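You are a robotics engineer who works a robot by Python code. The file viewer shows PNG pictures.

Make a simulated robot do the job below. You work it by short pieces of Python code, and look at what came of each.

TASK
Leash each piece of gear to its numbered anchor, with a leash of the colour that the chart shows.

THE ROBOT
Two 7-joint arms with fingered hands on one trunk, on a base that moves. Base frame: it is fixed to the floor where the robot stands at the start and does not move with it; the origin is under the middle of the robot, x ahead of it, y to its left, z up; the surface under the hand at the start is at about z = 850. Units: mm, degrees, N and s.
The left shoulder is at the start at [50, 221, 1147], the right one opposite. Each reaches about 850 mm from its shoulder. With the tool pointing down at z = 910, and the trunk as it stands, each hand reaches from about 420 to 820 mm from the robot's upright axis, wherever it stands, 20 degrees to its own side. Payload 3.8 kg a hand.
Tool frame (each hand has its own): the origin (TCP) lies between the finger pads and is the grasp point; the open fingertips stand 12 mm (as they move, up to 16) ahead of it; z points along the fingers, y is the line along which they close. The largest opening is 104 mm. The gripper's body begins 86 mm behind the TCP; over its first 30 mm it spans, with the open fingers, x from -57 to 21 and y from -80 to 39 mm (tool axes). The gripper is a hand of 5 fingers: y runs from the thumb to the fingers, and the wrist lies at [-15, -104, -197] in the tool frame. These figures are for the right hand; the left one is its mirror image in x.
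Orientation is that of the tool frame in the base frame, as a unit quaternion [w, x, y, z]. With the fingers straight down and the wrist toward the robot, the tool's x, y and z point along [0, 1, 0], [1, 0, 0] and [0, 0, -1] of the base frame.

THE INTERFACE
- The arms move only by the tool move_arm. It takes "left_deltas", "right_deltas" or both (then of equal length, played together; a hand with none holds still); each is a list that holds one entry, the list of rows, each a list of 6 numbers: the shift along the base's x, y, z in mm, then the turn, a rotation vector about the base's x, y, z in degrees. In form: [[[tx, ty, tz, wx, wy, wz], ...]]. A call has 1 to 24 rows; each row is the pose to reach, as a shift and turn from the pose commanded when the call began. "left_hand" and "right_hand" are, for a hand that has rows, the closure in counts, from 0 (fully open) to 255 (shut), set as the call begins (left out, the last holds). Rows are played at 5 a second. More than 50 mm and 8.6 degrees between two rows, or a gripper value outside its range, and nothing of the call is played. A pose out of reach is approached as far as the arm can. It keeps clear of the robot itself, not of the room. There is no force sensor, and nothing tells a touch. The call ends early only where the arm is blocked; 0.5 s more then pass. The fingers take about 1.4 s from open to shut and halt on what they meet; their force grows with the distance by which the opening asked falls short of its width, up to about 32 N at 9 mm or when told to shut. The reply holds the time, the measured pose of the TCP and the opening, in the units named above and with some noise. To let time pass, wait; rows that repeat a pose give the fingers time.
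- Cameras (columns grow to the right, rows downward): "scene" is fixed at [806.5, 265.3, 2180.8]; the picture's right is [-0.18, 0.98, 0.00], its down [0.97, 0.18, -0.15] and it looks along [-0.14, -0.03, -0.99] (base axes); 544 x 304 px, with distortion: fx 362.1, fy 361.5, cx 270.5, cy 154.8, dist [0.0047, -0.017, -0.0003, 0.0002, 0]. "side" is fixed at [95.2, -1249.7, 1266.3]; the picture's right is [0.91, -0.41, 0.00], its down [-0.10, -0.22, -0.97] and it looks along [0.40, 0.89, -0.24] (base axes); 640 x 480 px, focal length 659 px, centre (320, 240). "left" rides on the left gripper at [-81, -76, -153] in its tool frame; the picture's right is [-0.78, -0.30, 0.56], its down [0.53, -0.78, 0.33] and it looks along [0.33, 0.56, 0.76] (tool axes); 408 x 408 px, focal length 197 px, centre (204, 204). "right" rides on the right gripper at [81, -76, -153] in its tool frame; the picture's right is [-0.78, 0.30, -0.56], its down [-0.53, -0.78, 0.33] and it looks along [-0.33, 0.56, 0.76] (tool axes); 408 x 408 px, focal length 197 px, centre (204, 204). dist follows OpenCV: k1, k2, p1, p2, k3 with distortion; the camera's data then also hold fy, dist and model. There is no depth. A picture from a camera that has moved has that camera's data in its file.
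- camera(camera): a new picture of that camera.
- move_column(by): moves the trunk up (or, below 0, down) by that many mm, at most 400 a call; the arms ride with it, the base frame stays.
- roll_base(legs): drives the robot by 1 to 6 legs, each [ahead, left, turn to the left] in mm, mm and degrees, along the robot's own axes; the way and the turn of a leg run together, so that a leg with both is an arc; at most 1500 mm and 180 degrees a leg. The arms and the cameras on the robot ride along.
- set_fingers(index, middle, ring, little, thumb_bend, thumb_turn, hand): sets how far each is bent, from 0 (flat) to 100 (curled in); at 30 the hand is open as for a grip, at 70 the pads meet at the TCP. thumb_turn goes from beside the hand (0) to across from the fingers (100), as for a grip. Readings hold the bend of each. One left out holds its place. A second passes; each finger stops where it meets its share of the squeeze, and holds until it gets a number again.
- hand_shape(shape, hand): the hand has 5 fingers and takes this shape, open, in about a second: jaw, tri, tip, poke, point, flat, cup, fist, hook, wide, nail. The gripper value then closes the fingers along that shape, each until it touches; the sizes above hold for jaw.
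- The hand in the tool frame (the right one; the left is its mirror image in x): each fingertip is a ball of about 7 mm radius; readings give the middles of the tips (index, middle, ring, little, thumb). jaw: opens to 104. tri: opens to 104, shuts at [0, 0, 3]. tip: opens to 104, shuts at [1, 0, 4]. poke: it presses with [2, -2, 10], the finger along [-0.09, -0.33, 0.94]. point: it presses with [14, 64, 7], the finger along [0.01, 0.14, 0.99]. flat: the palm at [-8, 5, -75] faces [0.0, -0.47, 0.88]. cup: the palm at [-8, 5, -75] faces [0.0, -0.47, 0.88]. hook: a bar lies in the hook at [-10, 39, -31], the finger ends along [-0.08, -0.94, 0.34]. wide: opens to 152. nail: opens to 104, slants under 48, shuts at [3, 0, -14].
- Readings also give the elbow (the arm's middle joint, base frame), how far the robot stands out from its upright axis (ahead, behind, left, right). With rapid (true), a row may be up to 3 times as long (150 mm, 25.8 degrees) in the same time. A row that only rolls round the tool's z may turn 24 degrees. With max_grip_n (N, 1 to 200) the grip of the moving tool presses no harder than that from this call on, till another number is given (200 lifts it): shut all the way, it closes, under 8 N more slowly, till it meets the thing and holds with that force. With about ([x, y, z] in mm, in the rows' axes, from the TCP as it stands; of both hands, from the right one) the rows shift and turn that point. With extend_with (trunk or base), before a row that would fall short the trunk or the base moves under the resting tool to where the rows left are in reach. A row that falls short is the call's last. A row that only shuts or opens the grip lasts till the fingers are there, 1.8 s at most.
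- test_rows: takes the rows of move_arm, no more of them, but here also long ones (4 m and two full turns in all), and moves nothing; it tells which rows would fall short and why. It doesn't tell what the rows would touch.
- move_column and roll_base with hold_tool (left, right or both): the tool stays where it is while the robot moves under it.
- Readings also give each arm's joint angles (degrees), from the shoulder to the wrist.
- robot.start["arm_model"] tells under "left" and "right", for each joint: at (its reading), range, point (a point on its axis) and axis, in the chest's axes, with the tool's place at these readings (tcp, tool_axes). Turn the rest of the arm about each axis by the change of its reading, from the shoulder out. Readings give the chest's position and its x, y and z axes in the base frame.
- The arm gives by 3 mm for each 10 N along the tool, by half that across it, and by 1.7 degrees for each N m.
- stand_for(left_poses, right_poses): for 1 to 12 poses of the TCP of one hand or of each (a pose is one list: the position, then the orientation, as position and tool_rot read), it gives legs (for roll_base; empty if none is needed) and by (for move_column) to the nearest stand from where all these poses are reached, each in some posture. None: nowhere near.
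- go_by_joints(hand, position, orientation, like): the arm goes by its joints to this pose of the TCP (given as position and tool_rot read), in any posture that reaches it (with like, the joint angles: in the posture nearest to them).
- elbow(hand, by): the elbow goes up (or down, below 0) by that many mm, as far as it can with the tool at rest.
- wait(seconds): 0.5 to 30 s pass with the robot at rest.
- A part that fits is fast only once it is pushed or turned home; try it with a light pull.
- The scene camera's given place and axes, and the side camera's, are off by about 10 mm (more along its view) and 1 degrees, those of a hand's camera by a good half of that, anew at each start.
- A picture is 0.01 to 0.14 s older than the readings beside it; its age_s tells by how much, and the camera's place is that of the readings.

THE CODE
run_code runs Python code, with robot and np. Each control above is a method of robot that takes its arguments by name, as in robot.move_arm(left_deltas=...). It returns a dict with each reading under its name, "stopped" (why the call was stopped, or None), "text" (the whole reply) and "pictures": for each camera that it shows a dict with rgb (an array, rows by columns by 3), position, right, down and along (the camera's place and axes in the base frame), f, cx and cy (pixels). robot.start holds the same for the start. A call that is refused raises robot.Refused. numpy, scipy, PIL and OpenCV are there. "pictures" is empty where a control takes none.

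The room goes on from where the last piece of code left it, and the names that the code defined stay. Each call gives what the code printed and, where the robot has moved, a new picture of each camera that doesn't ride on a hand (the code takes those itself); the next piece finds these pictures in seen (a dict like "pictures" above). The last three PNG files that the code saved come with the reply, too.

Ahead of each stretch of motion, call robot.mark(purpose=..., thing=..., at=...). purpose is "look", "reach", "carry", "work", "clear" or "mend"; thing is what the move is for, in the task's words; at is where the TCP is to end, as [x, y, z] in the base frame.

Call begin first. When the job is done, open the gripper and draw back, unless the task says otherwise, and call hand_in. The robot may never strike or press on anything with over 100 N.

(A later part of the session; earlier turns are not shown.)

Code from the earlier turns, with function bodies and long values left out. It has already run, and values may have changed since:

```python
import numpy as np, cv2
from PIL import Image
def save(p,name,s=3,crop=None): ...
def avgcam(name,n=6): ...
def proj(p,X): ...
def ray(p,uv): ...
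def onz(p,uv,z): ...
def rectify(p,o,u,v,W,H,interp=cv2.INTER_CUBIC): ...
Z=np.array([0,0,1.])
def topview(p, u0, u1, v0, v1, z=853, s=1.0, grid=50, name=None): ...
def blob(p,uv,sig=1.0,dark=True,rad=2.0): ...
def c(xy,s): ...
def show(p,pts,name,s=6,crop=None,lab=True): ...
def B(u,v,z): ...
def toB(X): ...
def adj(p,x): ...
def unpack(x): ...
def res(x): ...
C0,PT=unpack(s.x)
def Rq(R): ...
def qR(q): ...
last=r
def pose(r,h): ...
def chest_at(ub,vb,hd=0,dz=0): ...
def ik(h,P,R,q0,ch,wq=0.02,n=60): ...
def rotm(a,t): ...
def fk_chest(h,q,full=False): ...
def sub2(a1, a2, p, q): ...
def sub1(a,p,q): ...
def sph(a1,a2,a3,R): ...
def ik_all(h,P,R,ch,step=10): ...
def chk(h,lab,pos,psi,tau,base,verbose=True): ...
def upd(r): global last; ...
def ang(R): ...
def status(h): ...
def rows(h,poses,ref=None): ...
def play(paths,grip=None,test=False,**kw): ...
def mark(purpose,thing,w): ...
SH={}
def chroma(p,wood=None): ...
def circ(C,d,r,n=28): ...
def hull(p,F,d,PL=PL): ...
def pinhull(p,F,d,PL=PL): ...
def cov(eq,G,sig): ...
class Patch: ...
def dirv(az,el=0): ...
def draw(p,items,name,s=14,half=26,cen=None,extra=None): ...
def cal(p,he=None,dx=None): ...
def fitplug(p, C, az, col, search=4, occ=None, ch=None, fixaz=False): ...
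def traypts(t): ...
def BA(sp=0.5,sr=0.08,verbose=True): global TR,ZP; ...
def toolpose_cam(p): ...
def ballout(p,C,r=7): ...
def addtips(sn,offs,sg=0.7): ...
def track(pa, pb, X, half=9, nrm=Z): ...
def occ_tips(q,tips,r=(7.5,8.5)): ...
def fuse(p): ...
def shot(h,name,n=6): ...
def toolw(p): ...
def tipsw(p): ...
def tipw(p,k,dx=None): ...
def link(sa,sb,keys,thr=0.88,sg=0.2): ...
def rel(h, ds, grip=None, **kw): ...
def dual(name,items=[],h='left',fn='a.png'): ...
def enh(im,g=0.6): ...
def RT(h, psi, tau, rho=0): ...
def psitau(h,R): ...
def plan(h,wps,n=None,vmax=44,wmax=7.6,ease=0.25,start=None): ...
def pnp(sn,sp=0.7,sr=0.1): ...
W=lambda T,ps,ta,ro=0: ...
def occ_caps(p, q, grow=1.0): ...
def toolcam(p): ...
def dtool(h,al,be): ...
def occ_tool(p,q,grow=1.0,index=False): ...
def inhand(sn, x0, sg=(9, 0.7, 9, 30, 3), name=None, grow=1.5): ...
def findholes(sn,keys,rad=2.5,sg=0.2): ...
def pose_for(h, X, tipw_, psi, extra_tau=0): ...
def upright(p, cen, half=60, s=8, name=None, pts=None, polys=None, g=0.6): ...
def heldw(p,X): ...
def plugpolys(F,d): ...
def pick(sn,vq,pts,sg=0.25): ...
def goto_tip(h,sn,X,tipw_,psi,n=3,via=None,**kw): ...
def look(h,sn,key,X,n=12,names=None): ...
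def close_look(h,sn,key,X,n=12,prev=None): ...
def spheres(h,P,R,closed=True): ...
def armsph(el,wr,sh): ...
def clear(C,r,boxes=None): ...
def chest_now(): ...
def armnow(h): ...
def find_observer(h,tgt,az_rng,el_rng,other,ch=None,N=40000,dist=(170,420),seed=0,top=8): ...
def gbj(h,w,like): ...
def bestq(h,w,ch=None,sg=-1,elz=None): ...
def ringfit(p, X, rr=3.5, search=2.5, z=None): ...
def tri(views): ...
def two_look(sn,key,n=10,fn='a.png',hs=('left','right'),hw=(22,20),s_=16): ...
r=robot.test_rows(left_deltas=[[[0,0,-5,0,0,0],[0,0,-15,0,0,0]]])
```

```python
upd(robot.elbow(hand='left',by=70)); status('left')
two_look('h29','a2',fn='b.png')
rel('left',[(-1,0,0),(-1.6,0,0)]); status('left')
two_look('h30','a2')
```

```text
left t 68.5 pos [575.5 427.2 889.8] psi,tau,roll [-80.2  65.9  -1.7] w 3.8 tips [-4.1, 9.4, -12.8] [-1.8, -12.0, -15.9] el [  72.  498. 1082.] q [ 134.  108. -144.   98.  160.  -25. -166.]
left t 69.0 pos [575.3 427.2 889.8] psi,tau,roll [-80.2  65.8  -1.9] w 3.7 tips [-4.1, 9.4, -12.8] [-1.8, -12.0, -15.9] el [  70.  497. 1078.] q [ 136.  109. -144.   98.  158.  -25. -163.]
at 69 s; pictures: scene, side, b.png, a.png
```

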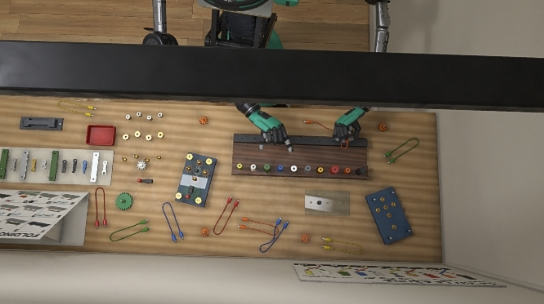

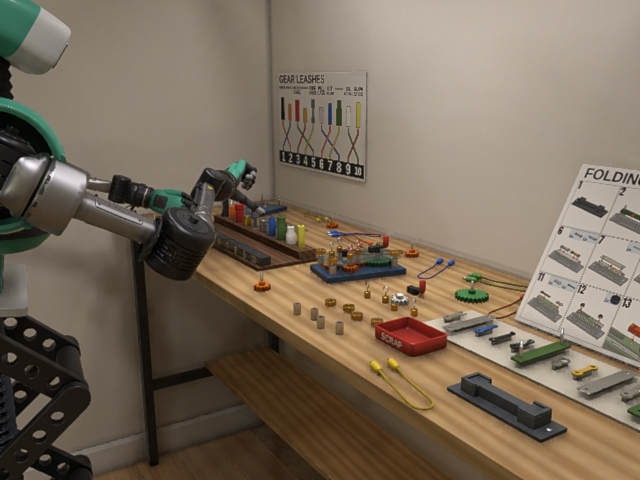

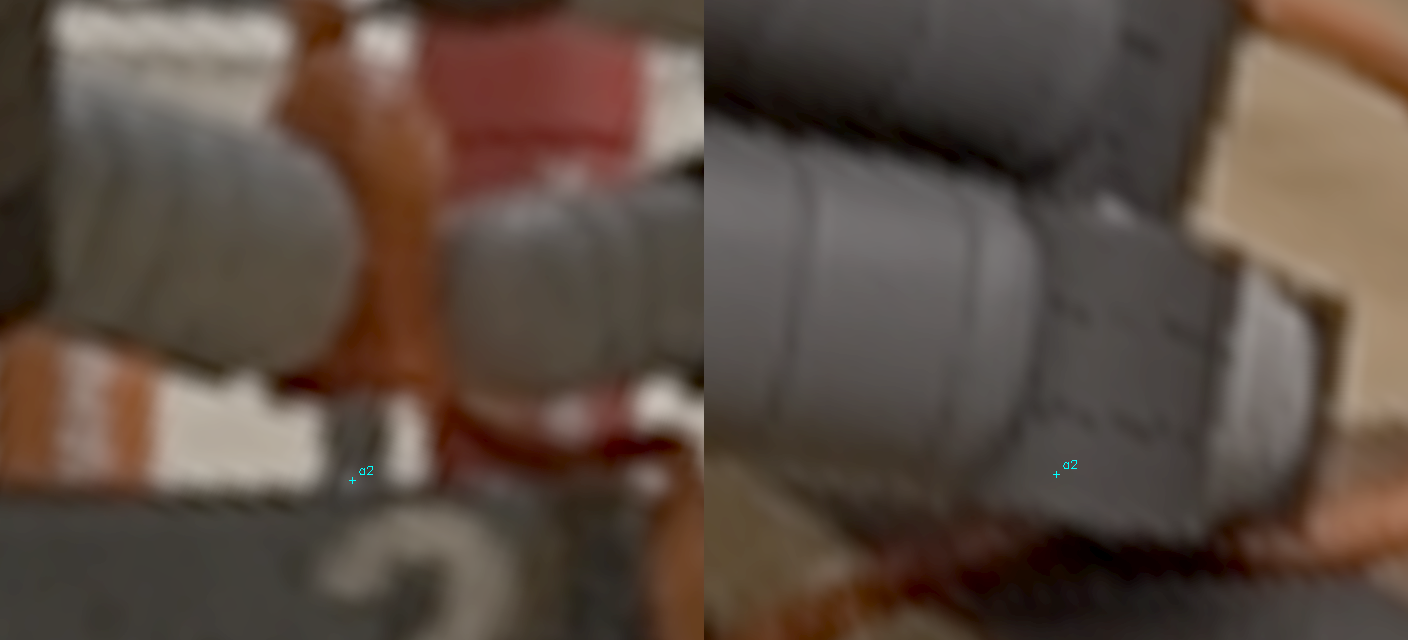

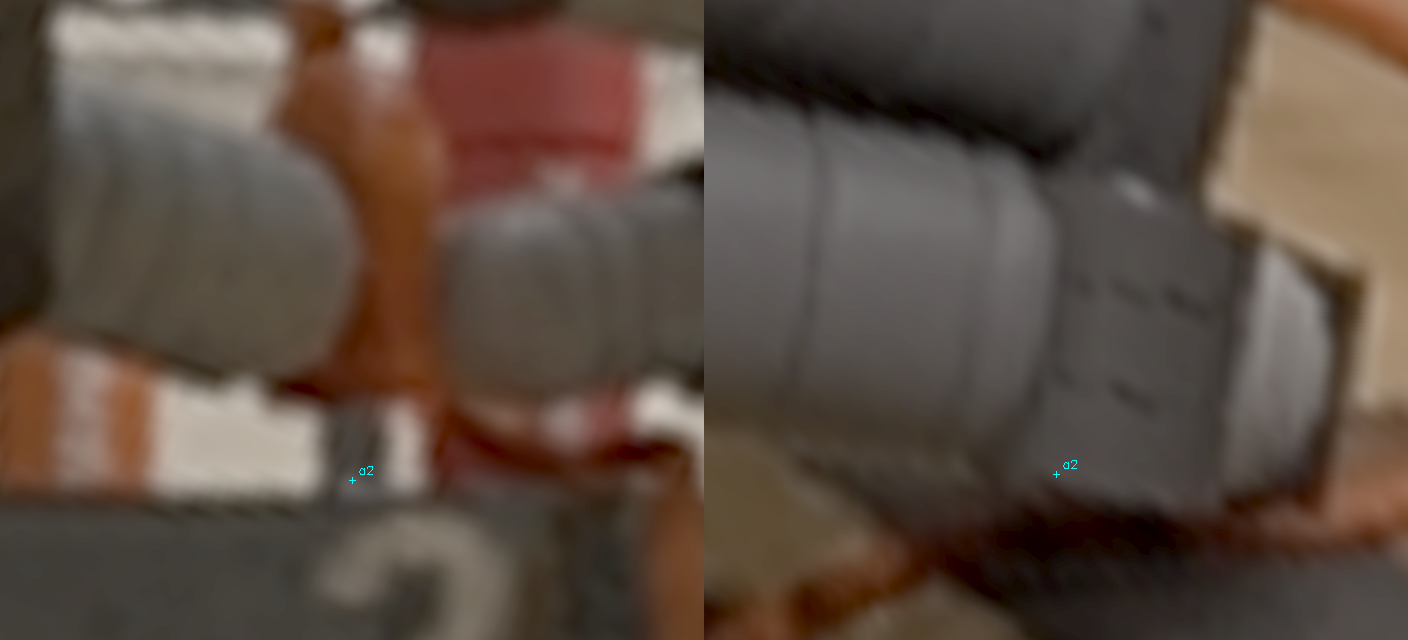

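```python
rel('left',[(1.4,0,0),(1.4,0,0),(1.4,0,0)],grip=255,max_grip_n=3); status('left')
two_look('h31','a2')
```

```text
left t 70.1 pos [574.7 427.  889. ] psi,tau,roll [-80.2  65.7  -1.9] w 5.5 tips [-4.1, 9.4, -12.8] [-2.8, -12.1, -15.3] el [  68.  494. 1075.] q [ 137.  110. -145.   98.  155.  -25. -161.]
at 70 s; pictures: scene, side, a.png
```

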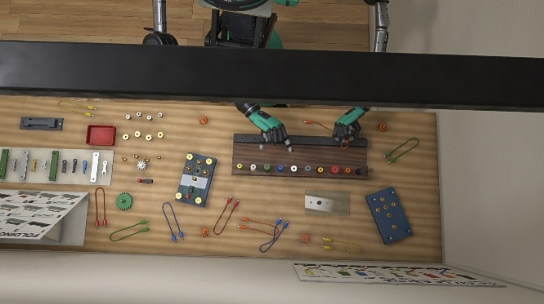

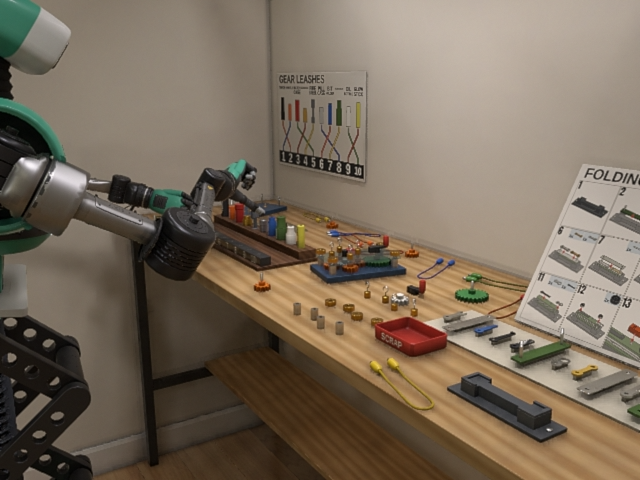

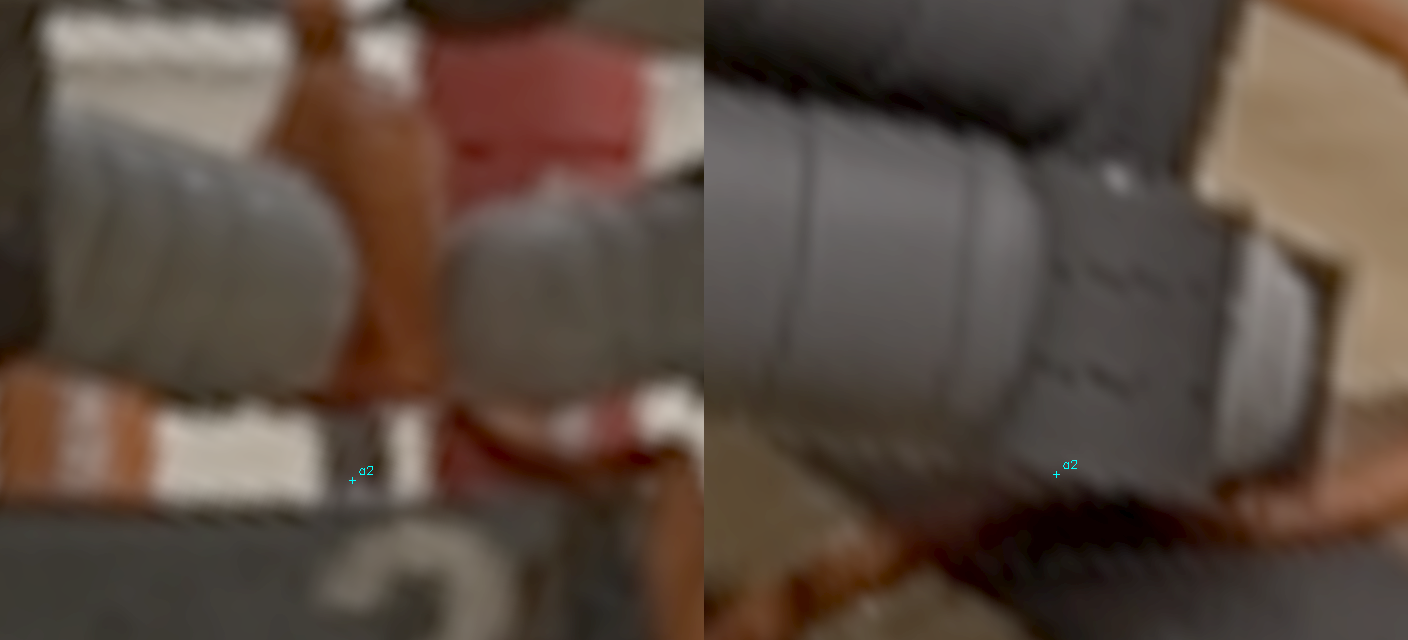

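```python
rel('left',[(0,0,0),(0,0,0)],grip=212,max_grip_n=200); status('left')
rel('left',[(-1,0,3),(-2,0,6)]); status('left')
two_look('h32','a2',n=14)
```

```text
left t 71.7 pos [573.2 427.2 889.5] psi,tau,roll [-80.2  65.7  -1.9] w 17.6 tips [-2.4, 17.3, -13.2] [-2.7, -16.8, -15.2] el [  68.  494. 1075.] q [ 137.  110. -145.   98.  155.  -25. -161.]
left t 72.5 pos [572.9 427.4 893.9] psi,tau,roll [-80.2  65.7  -1.9] w 17.6 tips [-2.4, 17.3, -13.2] [-2.7, -16.8, -15.2] el [  64.  494. 1074.] q [ 137.  111. -143.   99.  151.  -26. -158.]
at 72 s; pictures: scene, side, a.png
```

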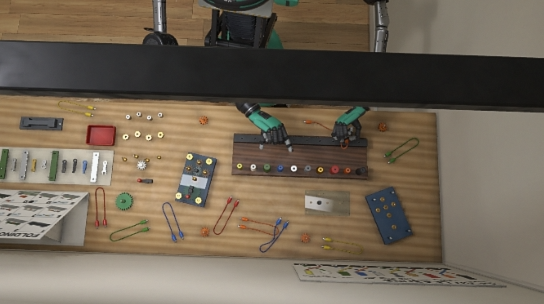

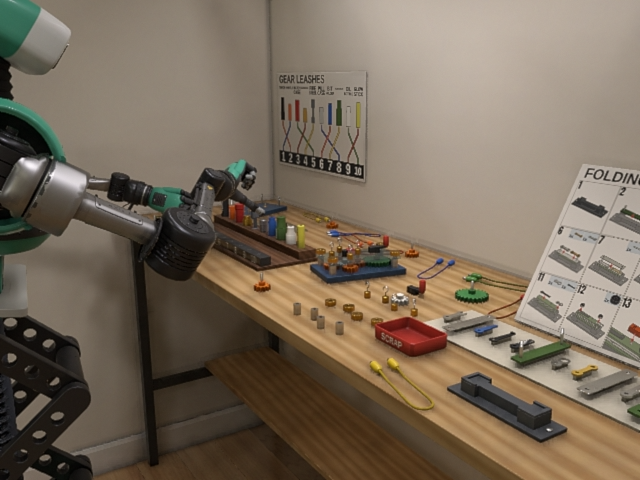

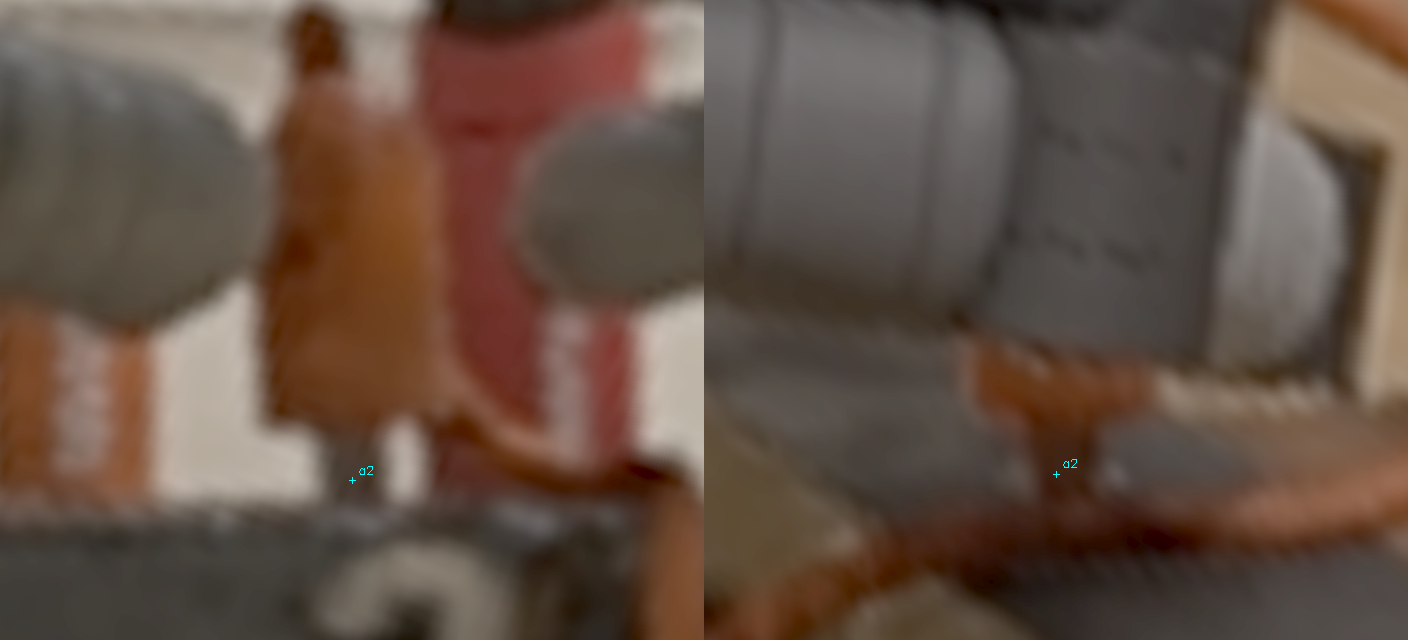

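```python
rel('left',[(2.5,0,1.5)]*2); 
rel('left',[(0,0,0)],grip=255,max_grip_n=28); status('left')
two_look('h33','a2',fn='b.png')
rel('left',[(0,0,-2),(0,0,-4),(0,0,-6),(0,0,-8),(0,0,-9)]); status('left')
two_look('h34','a2')
```

```text
left t 74.2 pos [574.2 428.2 895.6] psi,tau,roll [-80.2  65.7  -1.9] w 4.1 tips [-4.3, 8.1, -12.7] [-2.9, -12.6, -14.9] el [  64.  498. 1069.] q [ 139.  112. -144.   99.  148.  -26. -155.]
left t 75.5 pos [573.9 427.2 893. ] psi,tau,roll [-80.2  66.   -1.7] w 3.9 tips [-4.3, 8.1, -12.7] [-0.6, -12.1, -15.9] el [  66.  495. 1063.] q [ 142.  112. -147.   98.  148.  -27. -156.]
at 75 s; pictures: scene, side, b.png, a.png
```

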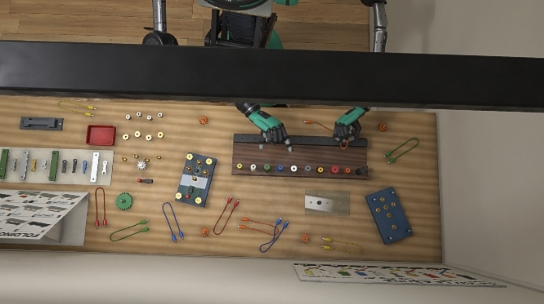

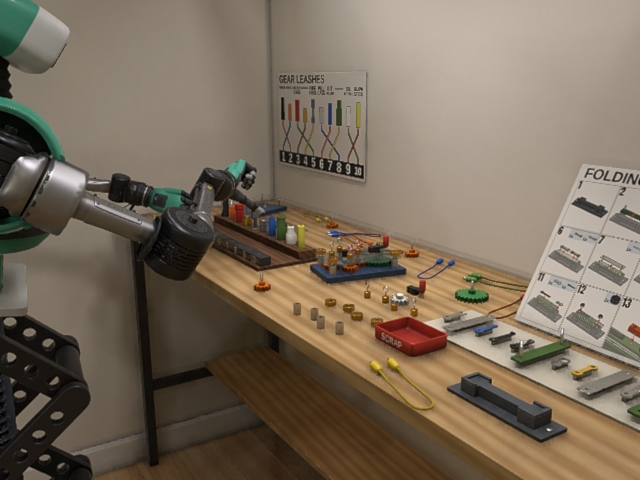

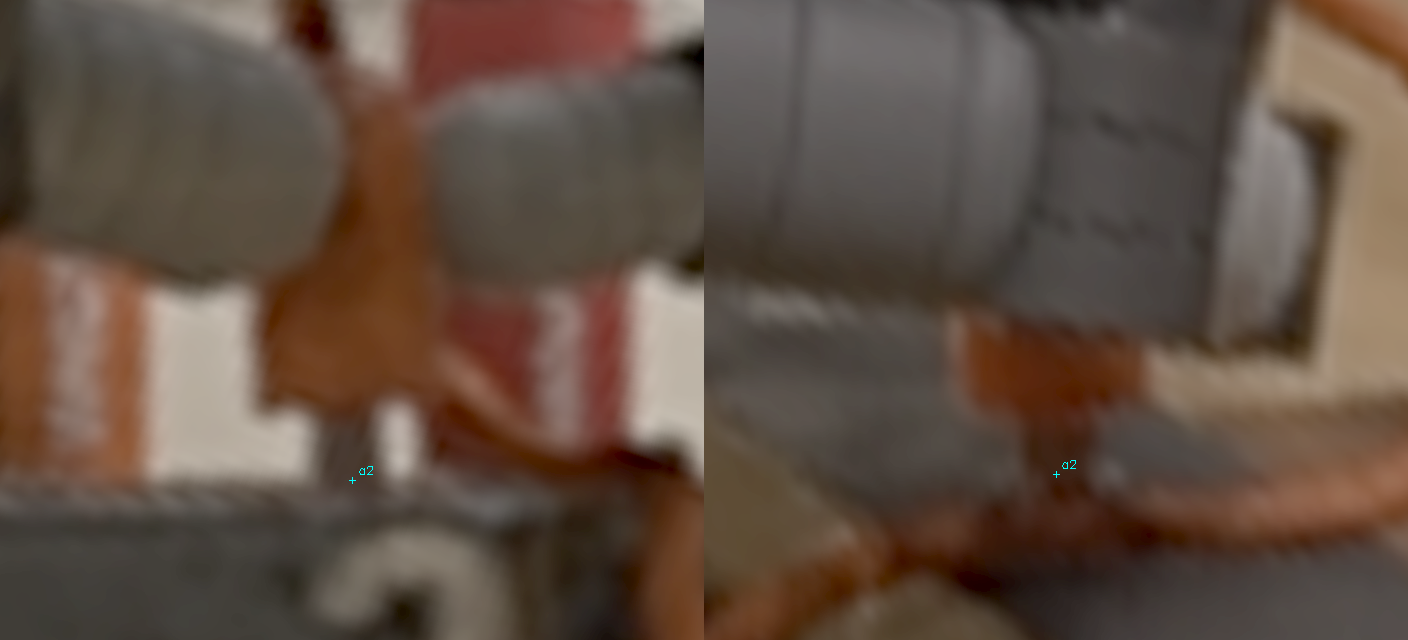

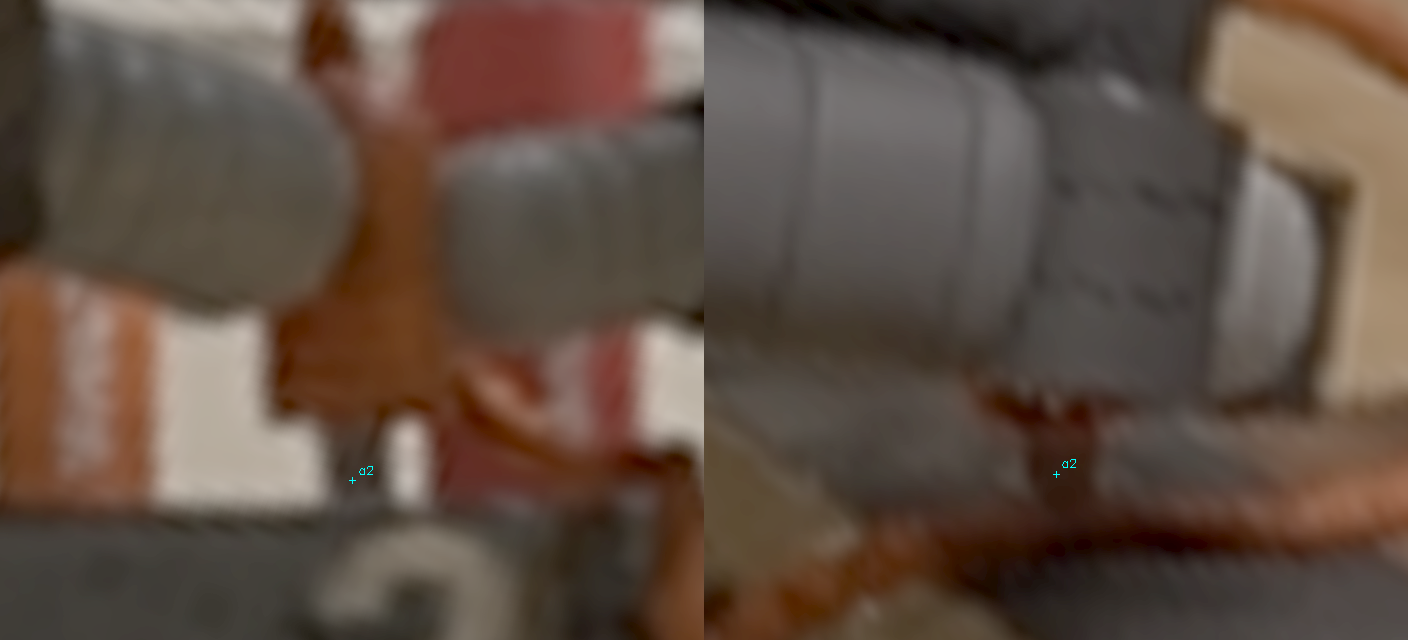

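```python
rel('left',[(1,0,0),(2,0,0),(2,0.8,0),(2.8,0,0),(2,-0.8,0),(1.8,0,-0.5)]); status('left')
two_look('h35','a2',n=14)
```

```text
left t 76.7 pos [575.6 428.1 891.3] psi,tau,roll [-80.2  65.8  -1.9] w 3.7 tips [-4.3, 8.1, -12.7] [-0.6, -12.1, -15.9] el [  70.  499. 1073.] q [ 140.  111. -147.   97.  152.  -26. -159.]
at 77 s; pictures: scene, side, a.png
```

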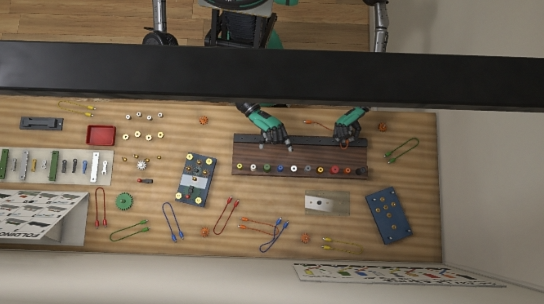

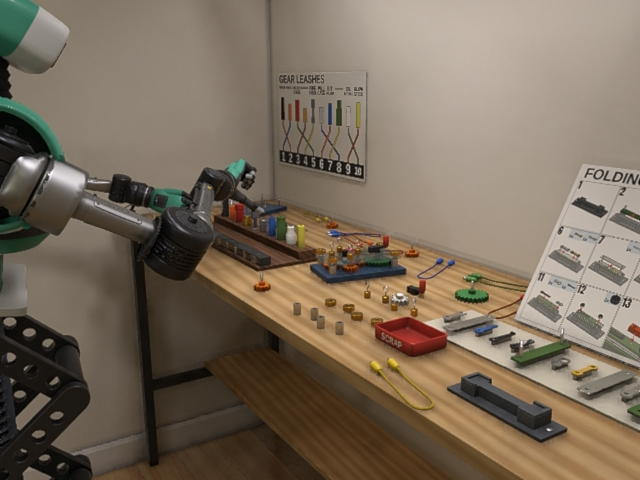

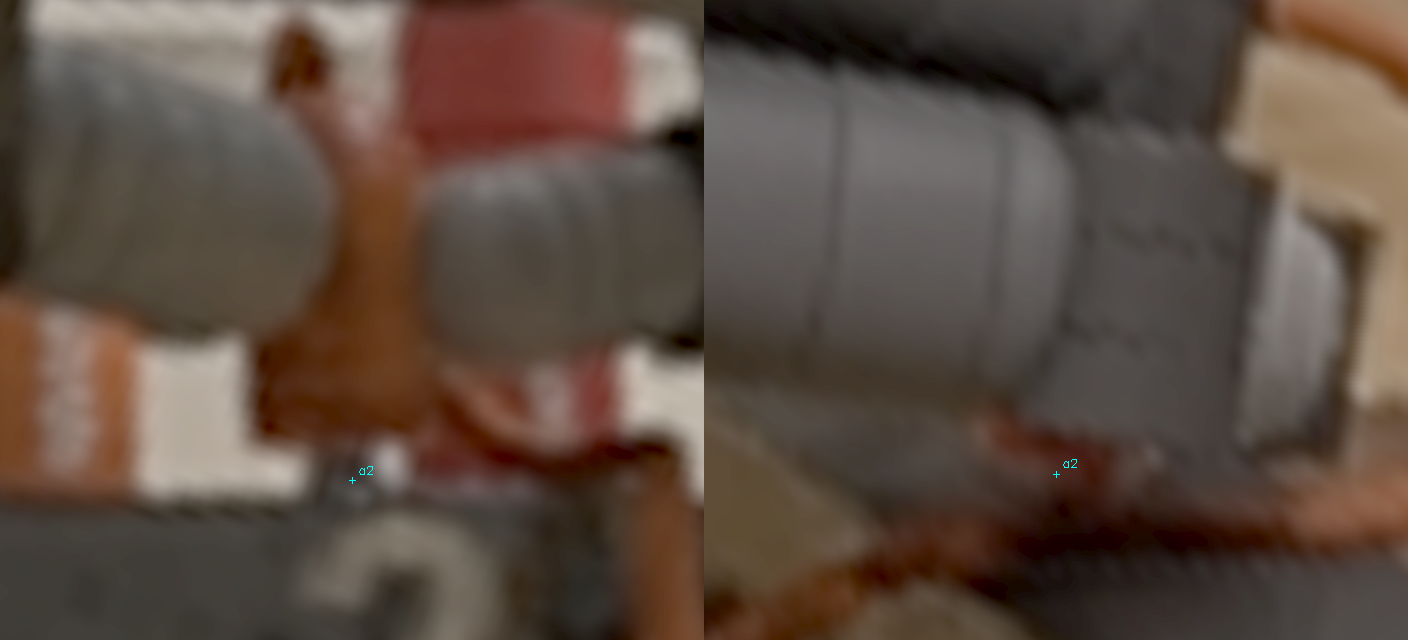

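```python
rel('left',[(0.8,0,-1),(0,0.8,-1.8),(-0.8,0,-2.6),(0,-0.8,-3.4),(0.8,0,-4),(0,0.8,-4.5),(-0.8,0,-5),(0,0,-5)]); status('left')
two_look('h36','a2',n=14)
```

```text
left t 78.4 pos [576.2 426.7 889. ] psi,tau,roll [-80.3  66.   -1.7] w 3.7 tips [-4.3, 8.1, -12.7] [-0.6, -12.1, -15.9] el [  73.  499. 1081.] q [ 138.  109. -146.   97.  158.  -25. -164.]
at 78 s; pictures: scene, side, a.png
```

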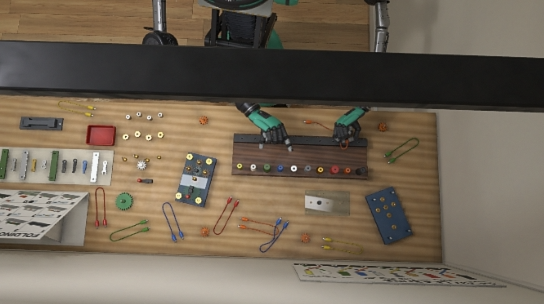

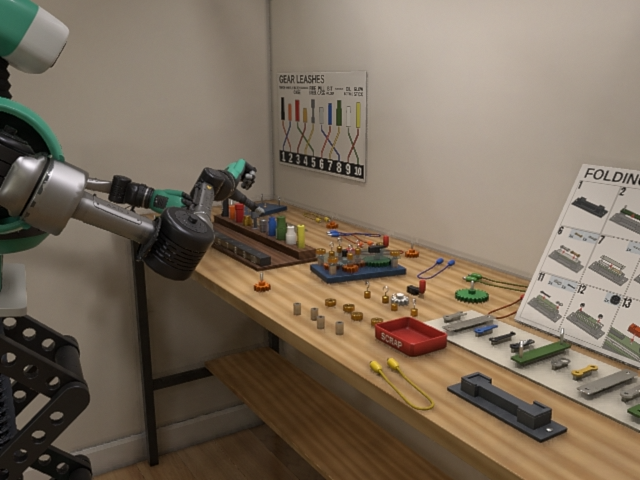

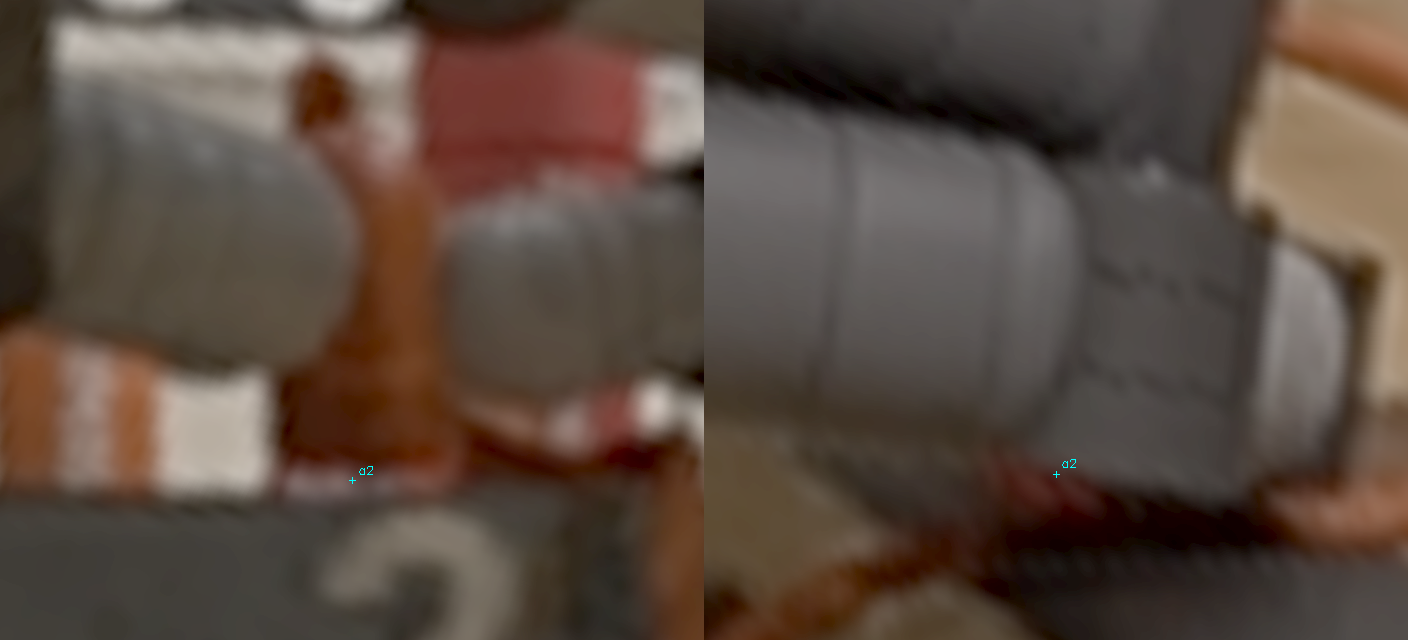

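```python
upd(robot.wait(seconds=2)); status('left')
two_look('h37','a2',n=14)
```

```text
left t 80.4 pos [576.3 426.5 889. ] psi,tau,roll [-80.3  66.   -1.7] w 3.6 tips [-4.3, 8.1, -12.7] [-2.3, -11.7, -15.4] el [  73.  499. 1081.] q [ 138.  109. -146.   97.  158.  -25. -164.]
at 80 s; pictures: scene, side, a.png
```

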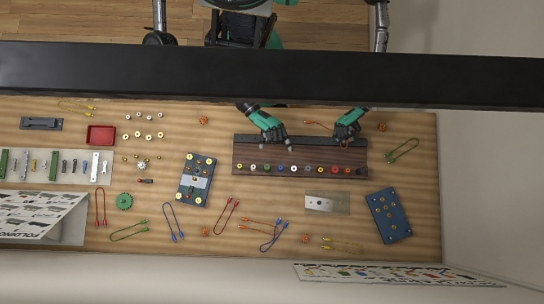

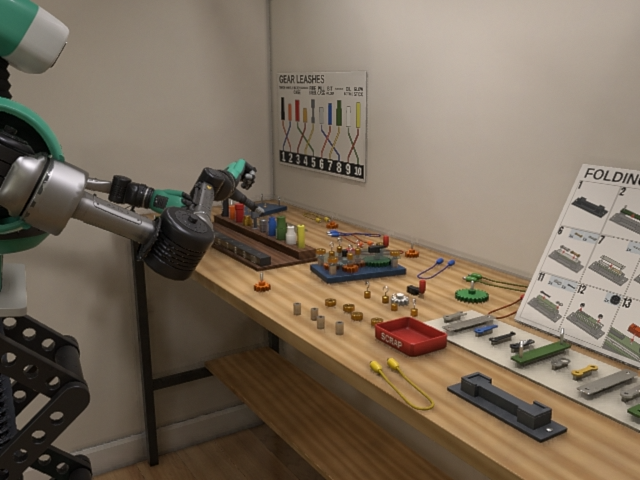

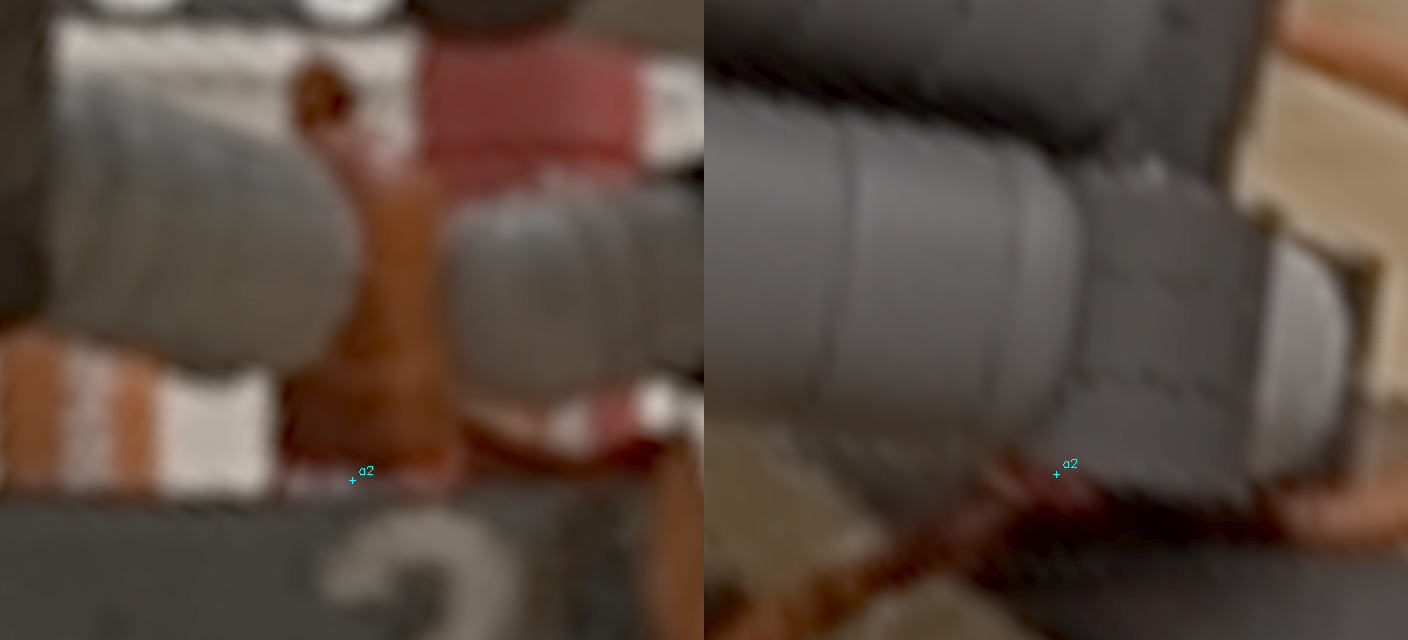

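```python
P,R=pose(last,'left'); ab=PT['a2']-P; ab[2]=0
rel('left',[(0,0,0,0,0,4),(0,0,0,0,0,8),(0,0,0,0,0,12),(0,0,0,0,0,12)],about=[float(x) for x in ab]); status('left')
two_look('h38','a2',n=14)
```

```text
left t 81.6 pos [575.8 429.2 889. ] psi,tau,roll [-68.3  66.2  -1.5] w 4.5 tips [-3.8, 7.6, -13.5] [-2.2, -12.6, -14.8] el [  66.  498. 1083.] q [ 132.  110. -144.  105.  157.   -6. -159.]
at 82 s; pictures: scene, side, a.png
```

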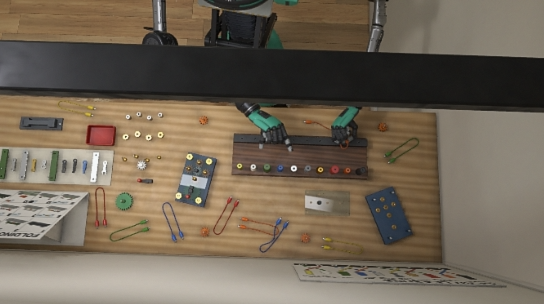

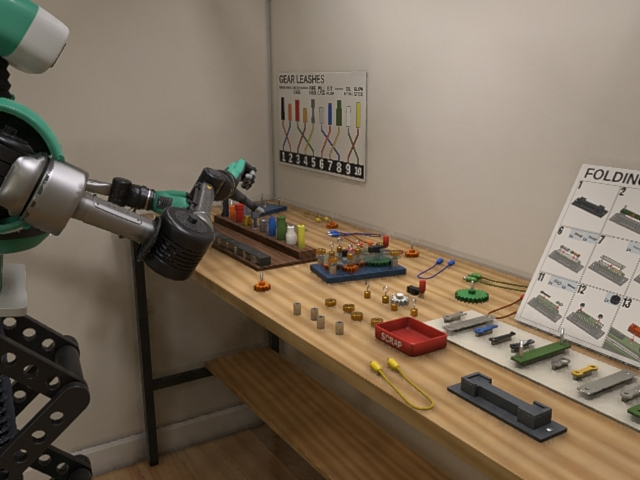

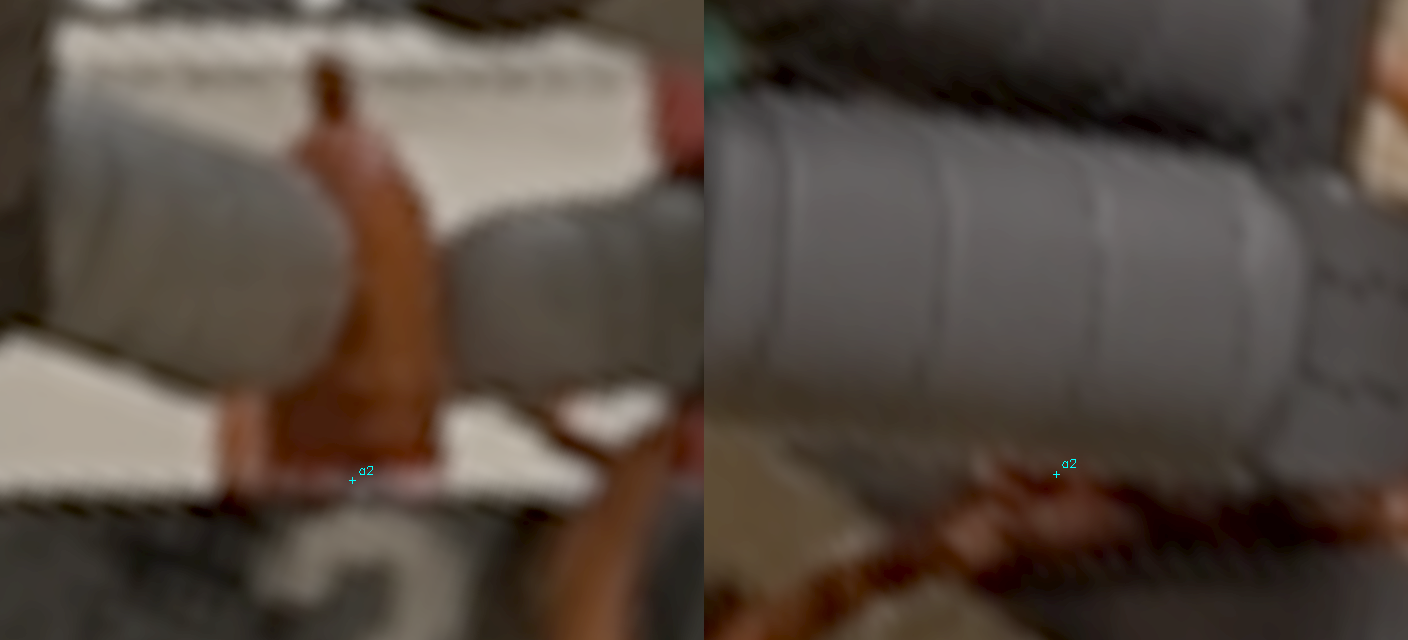

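```python
import time
status('left'); status('right')
two_look('c2_0','a2',10,'a.png')
sc=avgcam('scene',6); sd=avgcam('side',6)
Image.fromarray(cv2.resize(sc['rgb'].astype(np.uint8),None,fx=3,fy=3,interpolation=cv2.INTER_CUBIC)).save('b.png')
Image.fromarray(np.hstack([cv2.resize(SH['c2_0'+k]['rgb'].astype(np.uint8),None,fx=2,fy=2,interpolation=cv2.INTER_CUBIC) for k in 'lr'])).save('c.png')
print(last['text'])
```

```text
left t 81.6 pos [575.8 429.2 889. ] psi,tau,roll [-68.3  66.2  -1.5] w 4.5 tips [-3.8, 7.6, -13.5] [-2.2, -12.6, -14.8] el [  66.  498. 1083.] q [ 132.  110. -144.  105.  157.   -6. -159.]
right t 81.6 pos [616.2 165.4 992.2] psi,tau,roll [ 80.1  52.8 -33. ] w 104.2 tips [0.1, 57.9, 2.0] [-0.2, -59.7, 2.7] el [ 272. -245. 1006.] q [ 67.   2. -72.  81.  -2. -27.  15.]
time: 81.6
left_position: [511.3, 504.3, 889.0]
left_tool_rot: [-0.129, 0.808, 0.221, 0.531]
left_grip_width: 4.5
left_shape: nail
left_bend: [75.0, 100.0, 100.0, 100.0, 50.0, 100.0]
left_fingertips: [[-3.8, 7.6, -13.5], [7.8, -2.9, -57.5], [25.2, -5.7, -64.6], [36.2, -5.2, -69.7], [-2.2, -12.6, -14.8]]
left_joint angles: [132.0, 109.5, -143.8, 105.3, 156.6, -6.5, -159.1]
left_elbow: [-2.9, 502.4, 1083.3]
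right_position: [587.6, 248.5, 992.2]
right_tool_rot: [0.431, 0.141, 0.857, 0.247]
right_grip_width: 104.2
right_shape: tip
right_bend: [30.0, 93.0, 95.0, 96.0, 30.0, 97.0]
right_fingertips: [[0.1, 57.9, 2.0], [-8.9, -2.6, -46.8], [-25.0, -6.7, -54.8], [-36.5, -7.7, -62.0], [-0.2, -59.7, 2.7]]
right_joint angles: [67.0, 2.3, -71.7, 81.4, -2.2, -26.8, 15.4]
right_elbow: [303.5, -205.5, 1006.3]
left joints allow a turn about the tool's z of: [10.0, 0.0]
trunk travel left (down, up): [-225.0, 231.0]
robot x, y, heading: [2.4, -4.0, 0.0]
stands out: [602.0, 316.0, 561.0, 301.0]
chest position: [8.1, -1.0, 1154.8]
chest axes: [[0.9905, 0.0001, -0.1376], [0.0, 1.0, 0.001], [0.1376, -0.001, 0.9905]]
at 82 s; pictures: a.png, b.png, c.png
```

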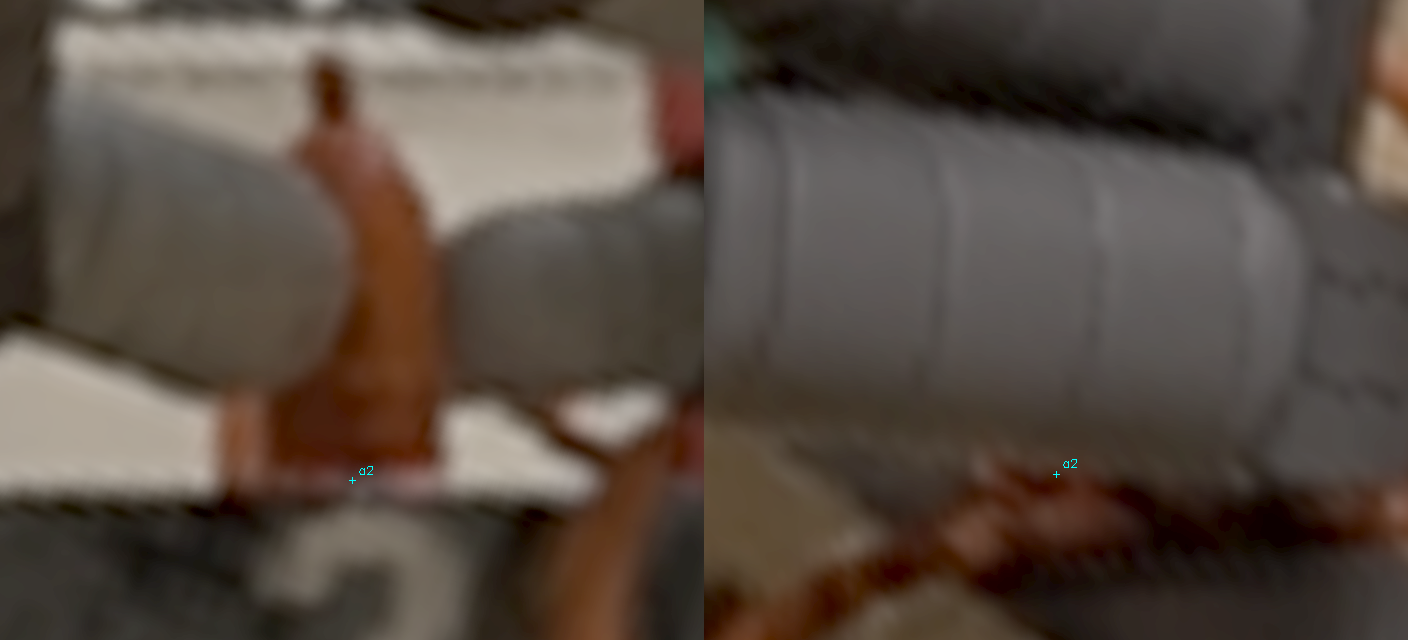

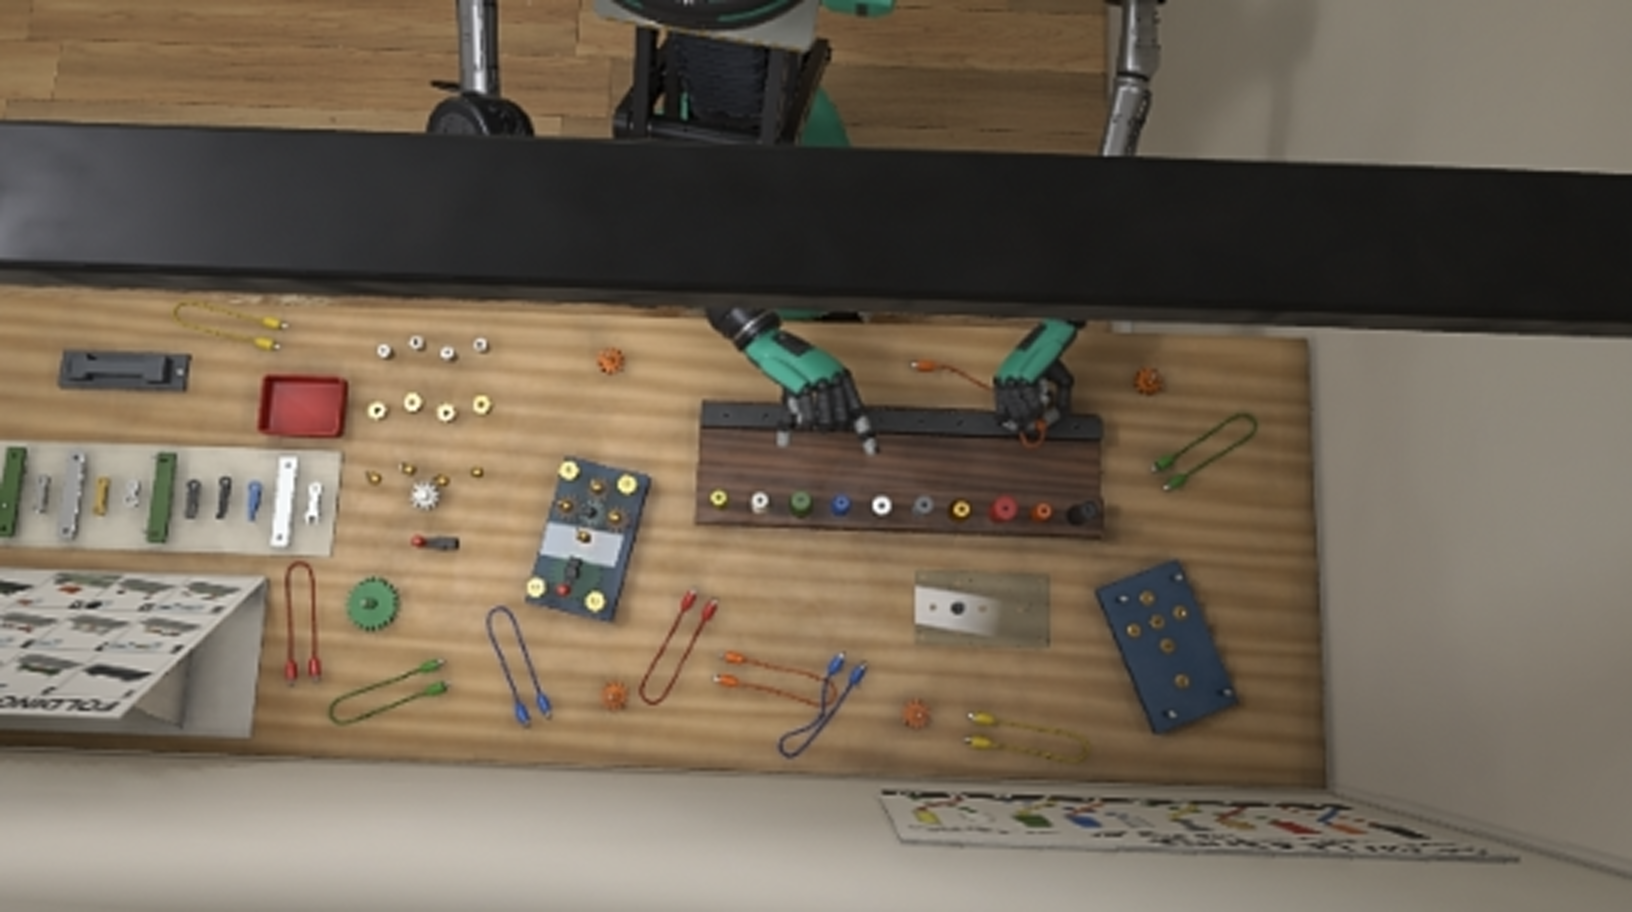

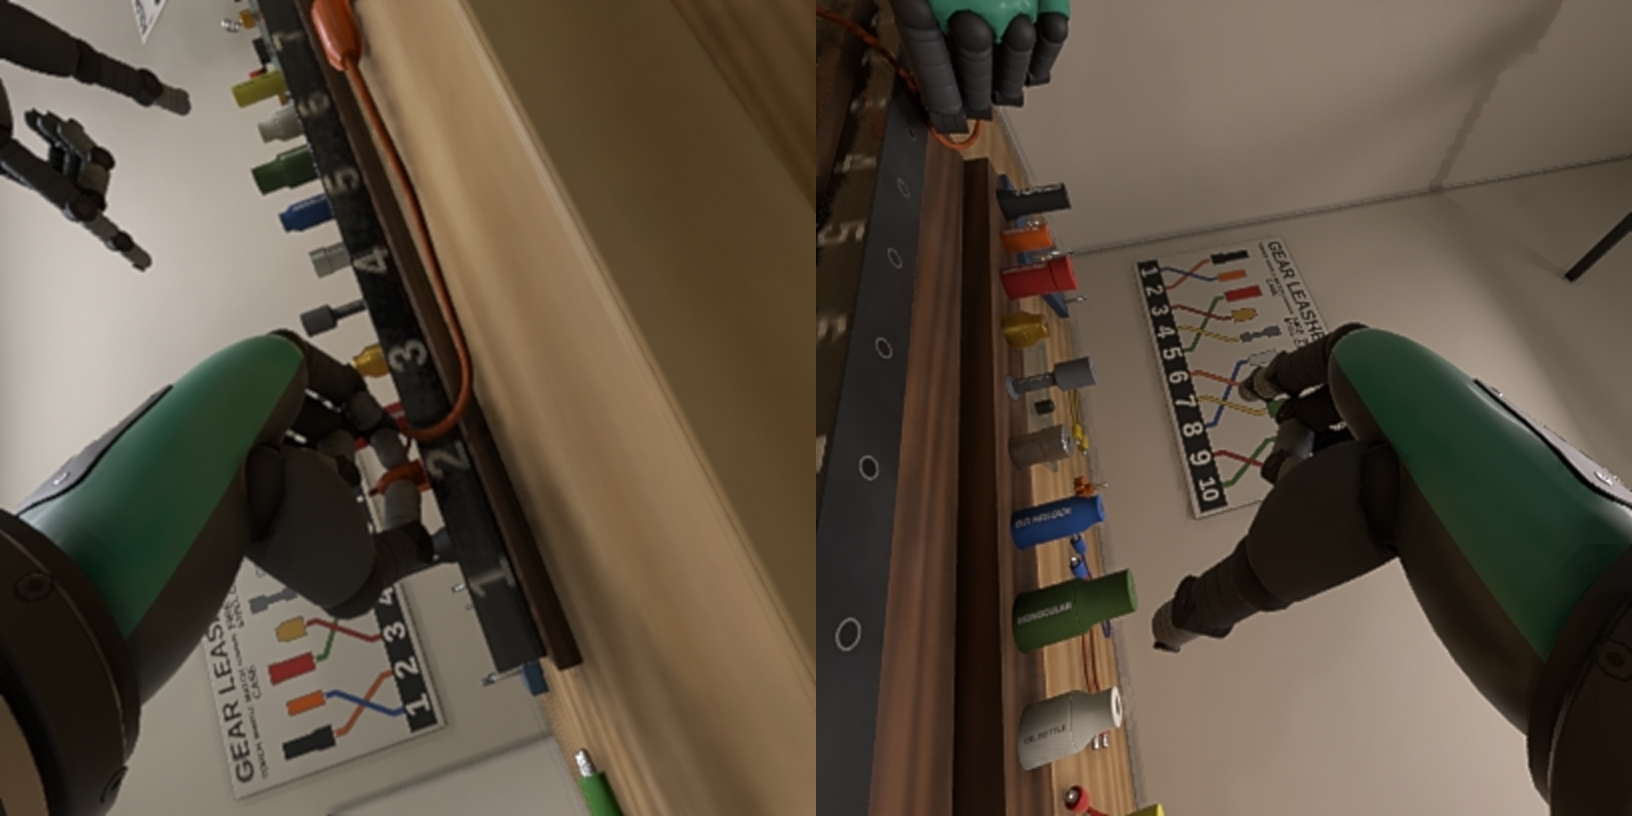

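```python
def gapview(sn,key,h='left',n=12,hw=(16,16),s_=16,dz=8):
    p=shot(h,sn,n); im,vq=upright(cal(p),PT[key]+Z*dz,hw,s_,None,{key:PT[key]},g=0.8)
    P,R=toolw(p); print(sn,'tcp',toB(P).round(2),'cam',toB(p['position']).round(1),'w',last[h+'_grip_width'],last[h+'_fingertips'][0],last[h+'_fingertips'][4])
    return im
i0=gapview('pl0','a2')
mark('work','orange leash plug in anchor 2',(575.8,429.2,890.5))
rel('left',[(-1,0,3.5),(-1.5,0,6.5)])
i1=gapview('pl1','a2')
rel('left',[(0,0,1.8)])
i2=gapview('pl2','a2')
Image.fromarray(np.hstack([i0,i1,i2])).save('a.png'); status('left')
```

```text
pl0 tcp [575.06 428.86 889.  ] cam [387.  435.4 874.3] w 4.5 [-3.8, 7.6, -13.5] [-2.2, -12.6, -14.8]
pl1 tcp [574.74 429.69 889.39] cam [386.6 436.  875.8] w 4.5 [-3.8, 7.6, -13.5] [-3.4, -12.2, -15.3]
pl2 tcp [574.94 429.25 889.25] cam [386.8 435.4 875.6] w 4.1 [-3.5, 7.6, -14.4] [-4.2, -13.9, -14.8]
left t 82.9 pos [575.9 428.9 889. ] psi,tau,roll [-68.2  65.8  -1.7] w 4.1 tips [-3.5, 7.6, -14.4] [-4.2, -13.9, -14.8] el [  61.  498. 1082.] q [ 132.  110. -143.  106.  149.   -7. -152.]
at 83 s; pictures: scene, side, a.png
```

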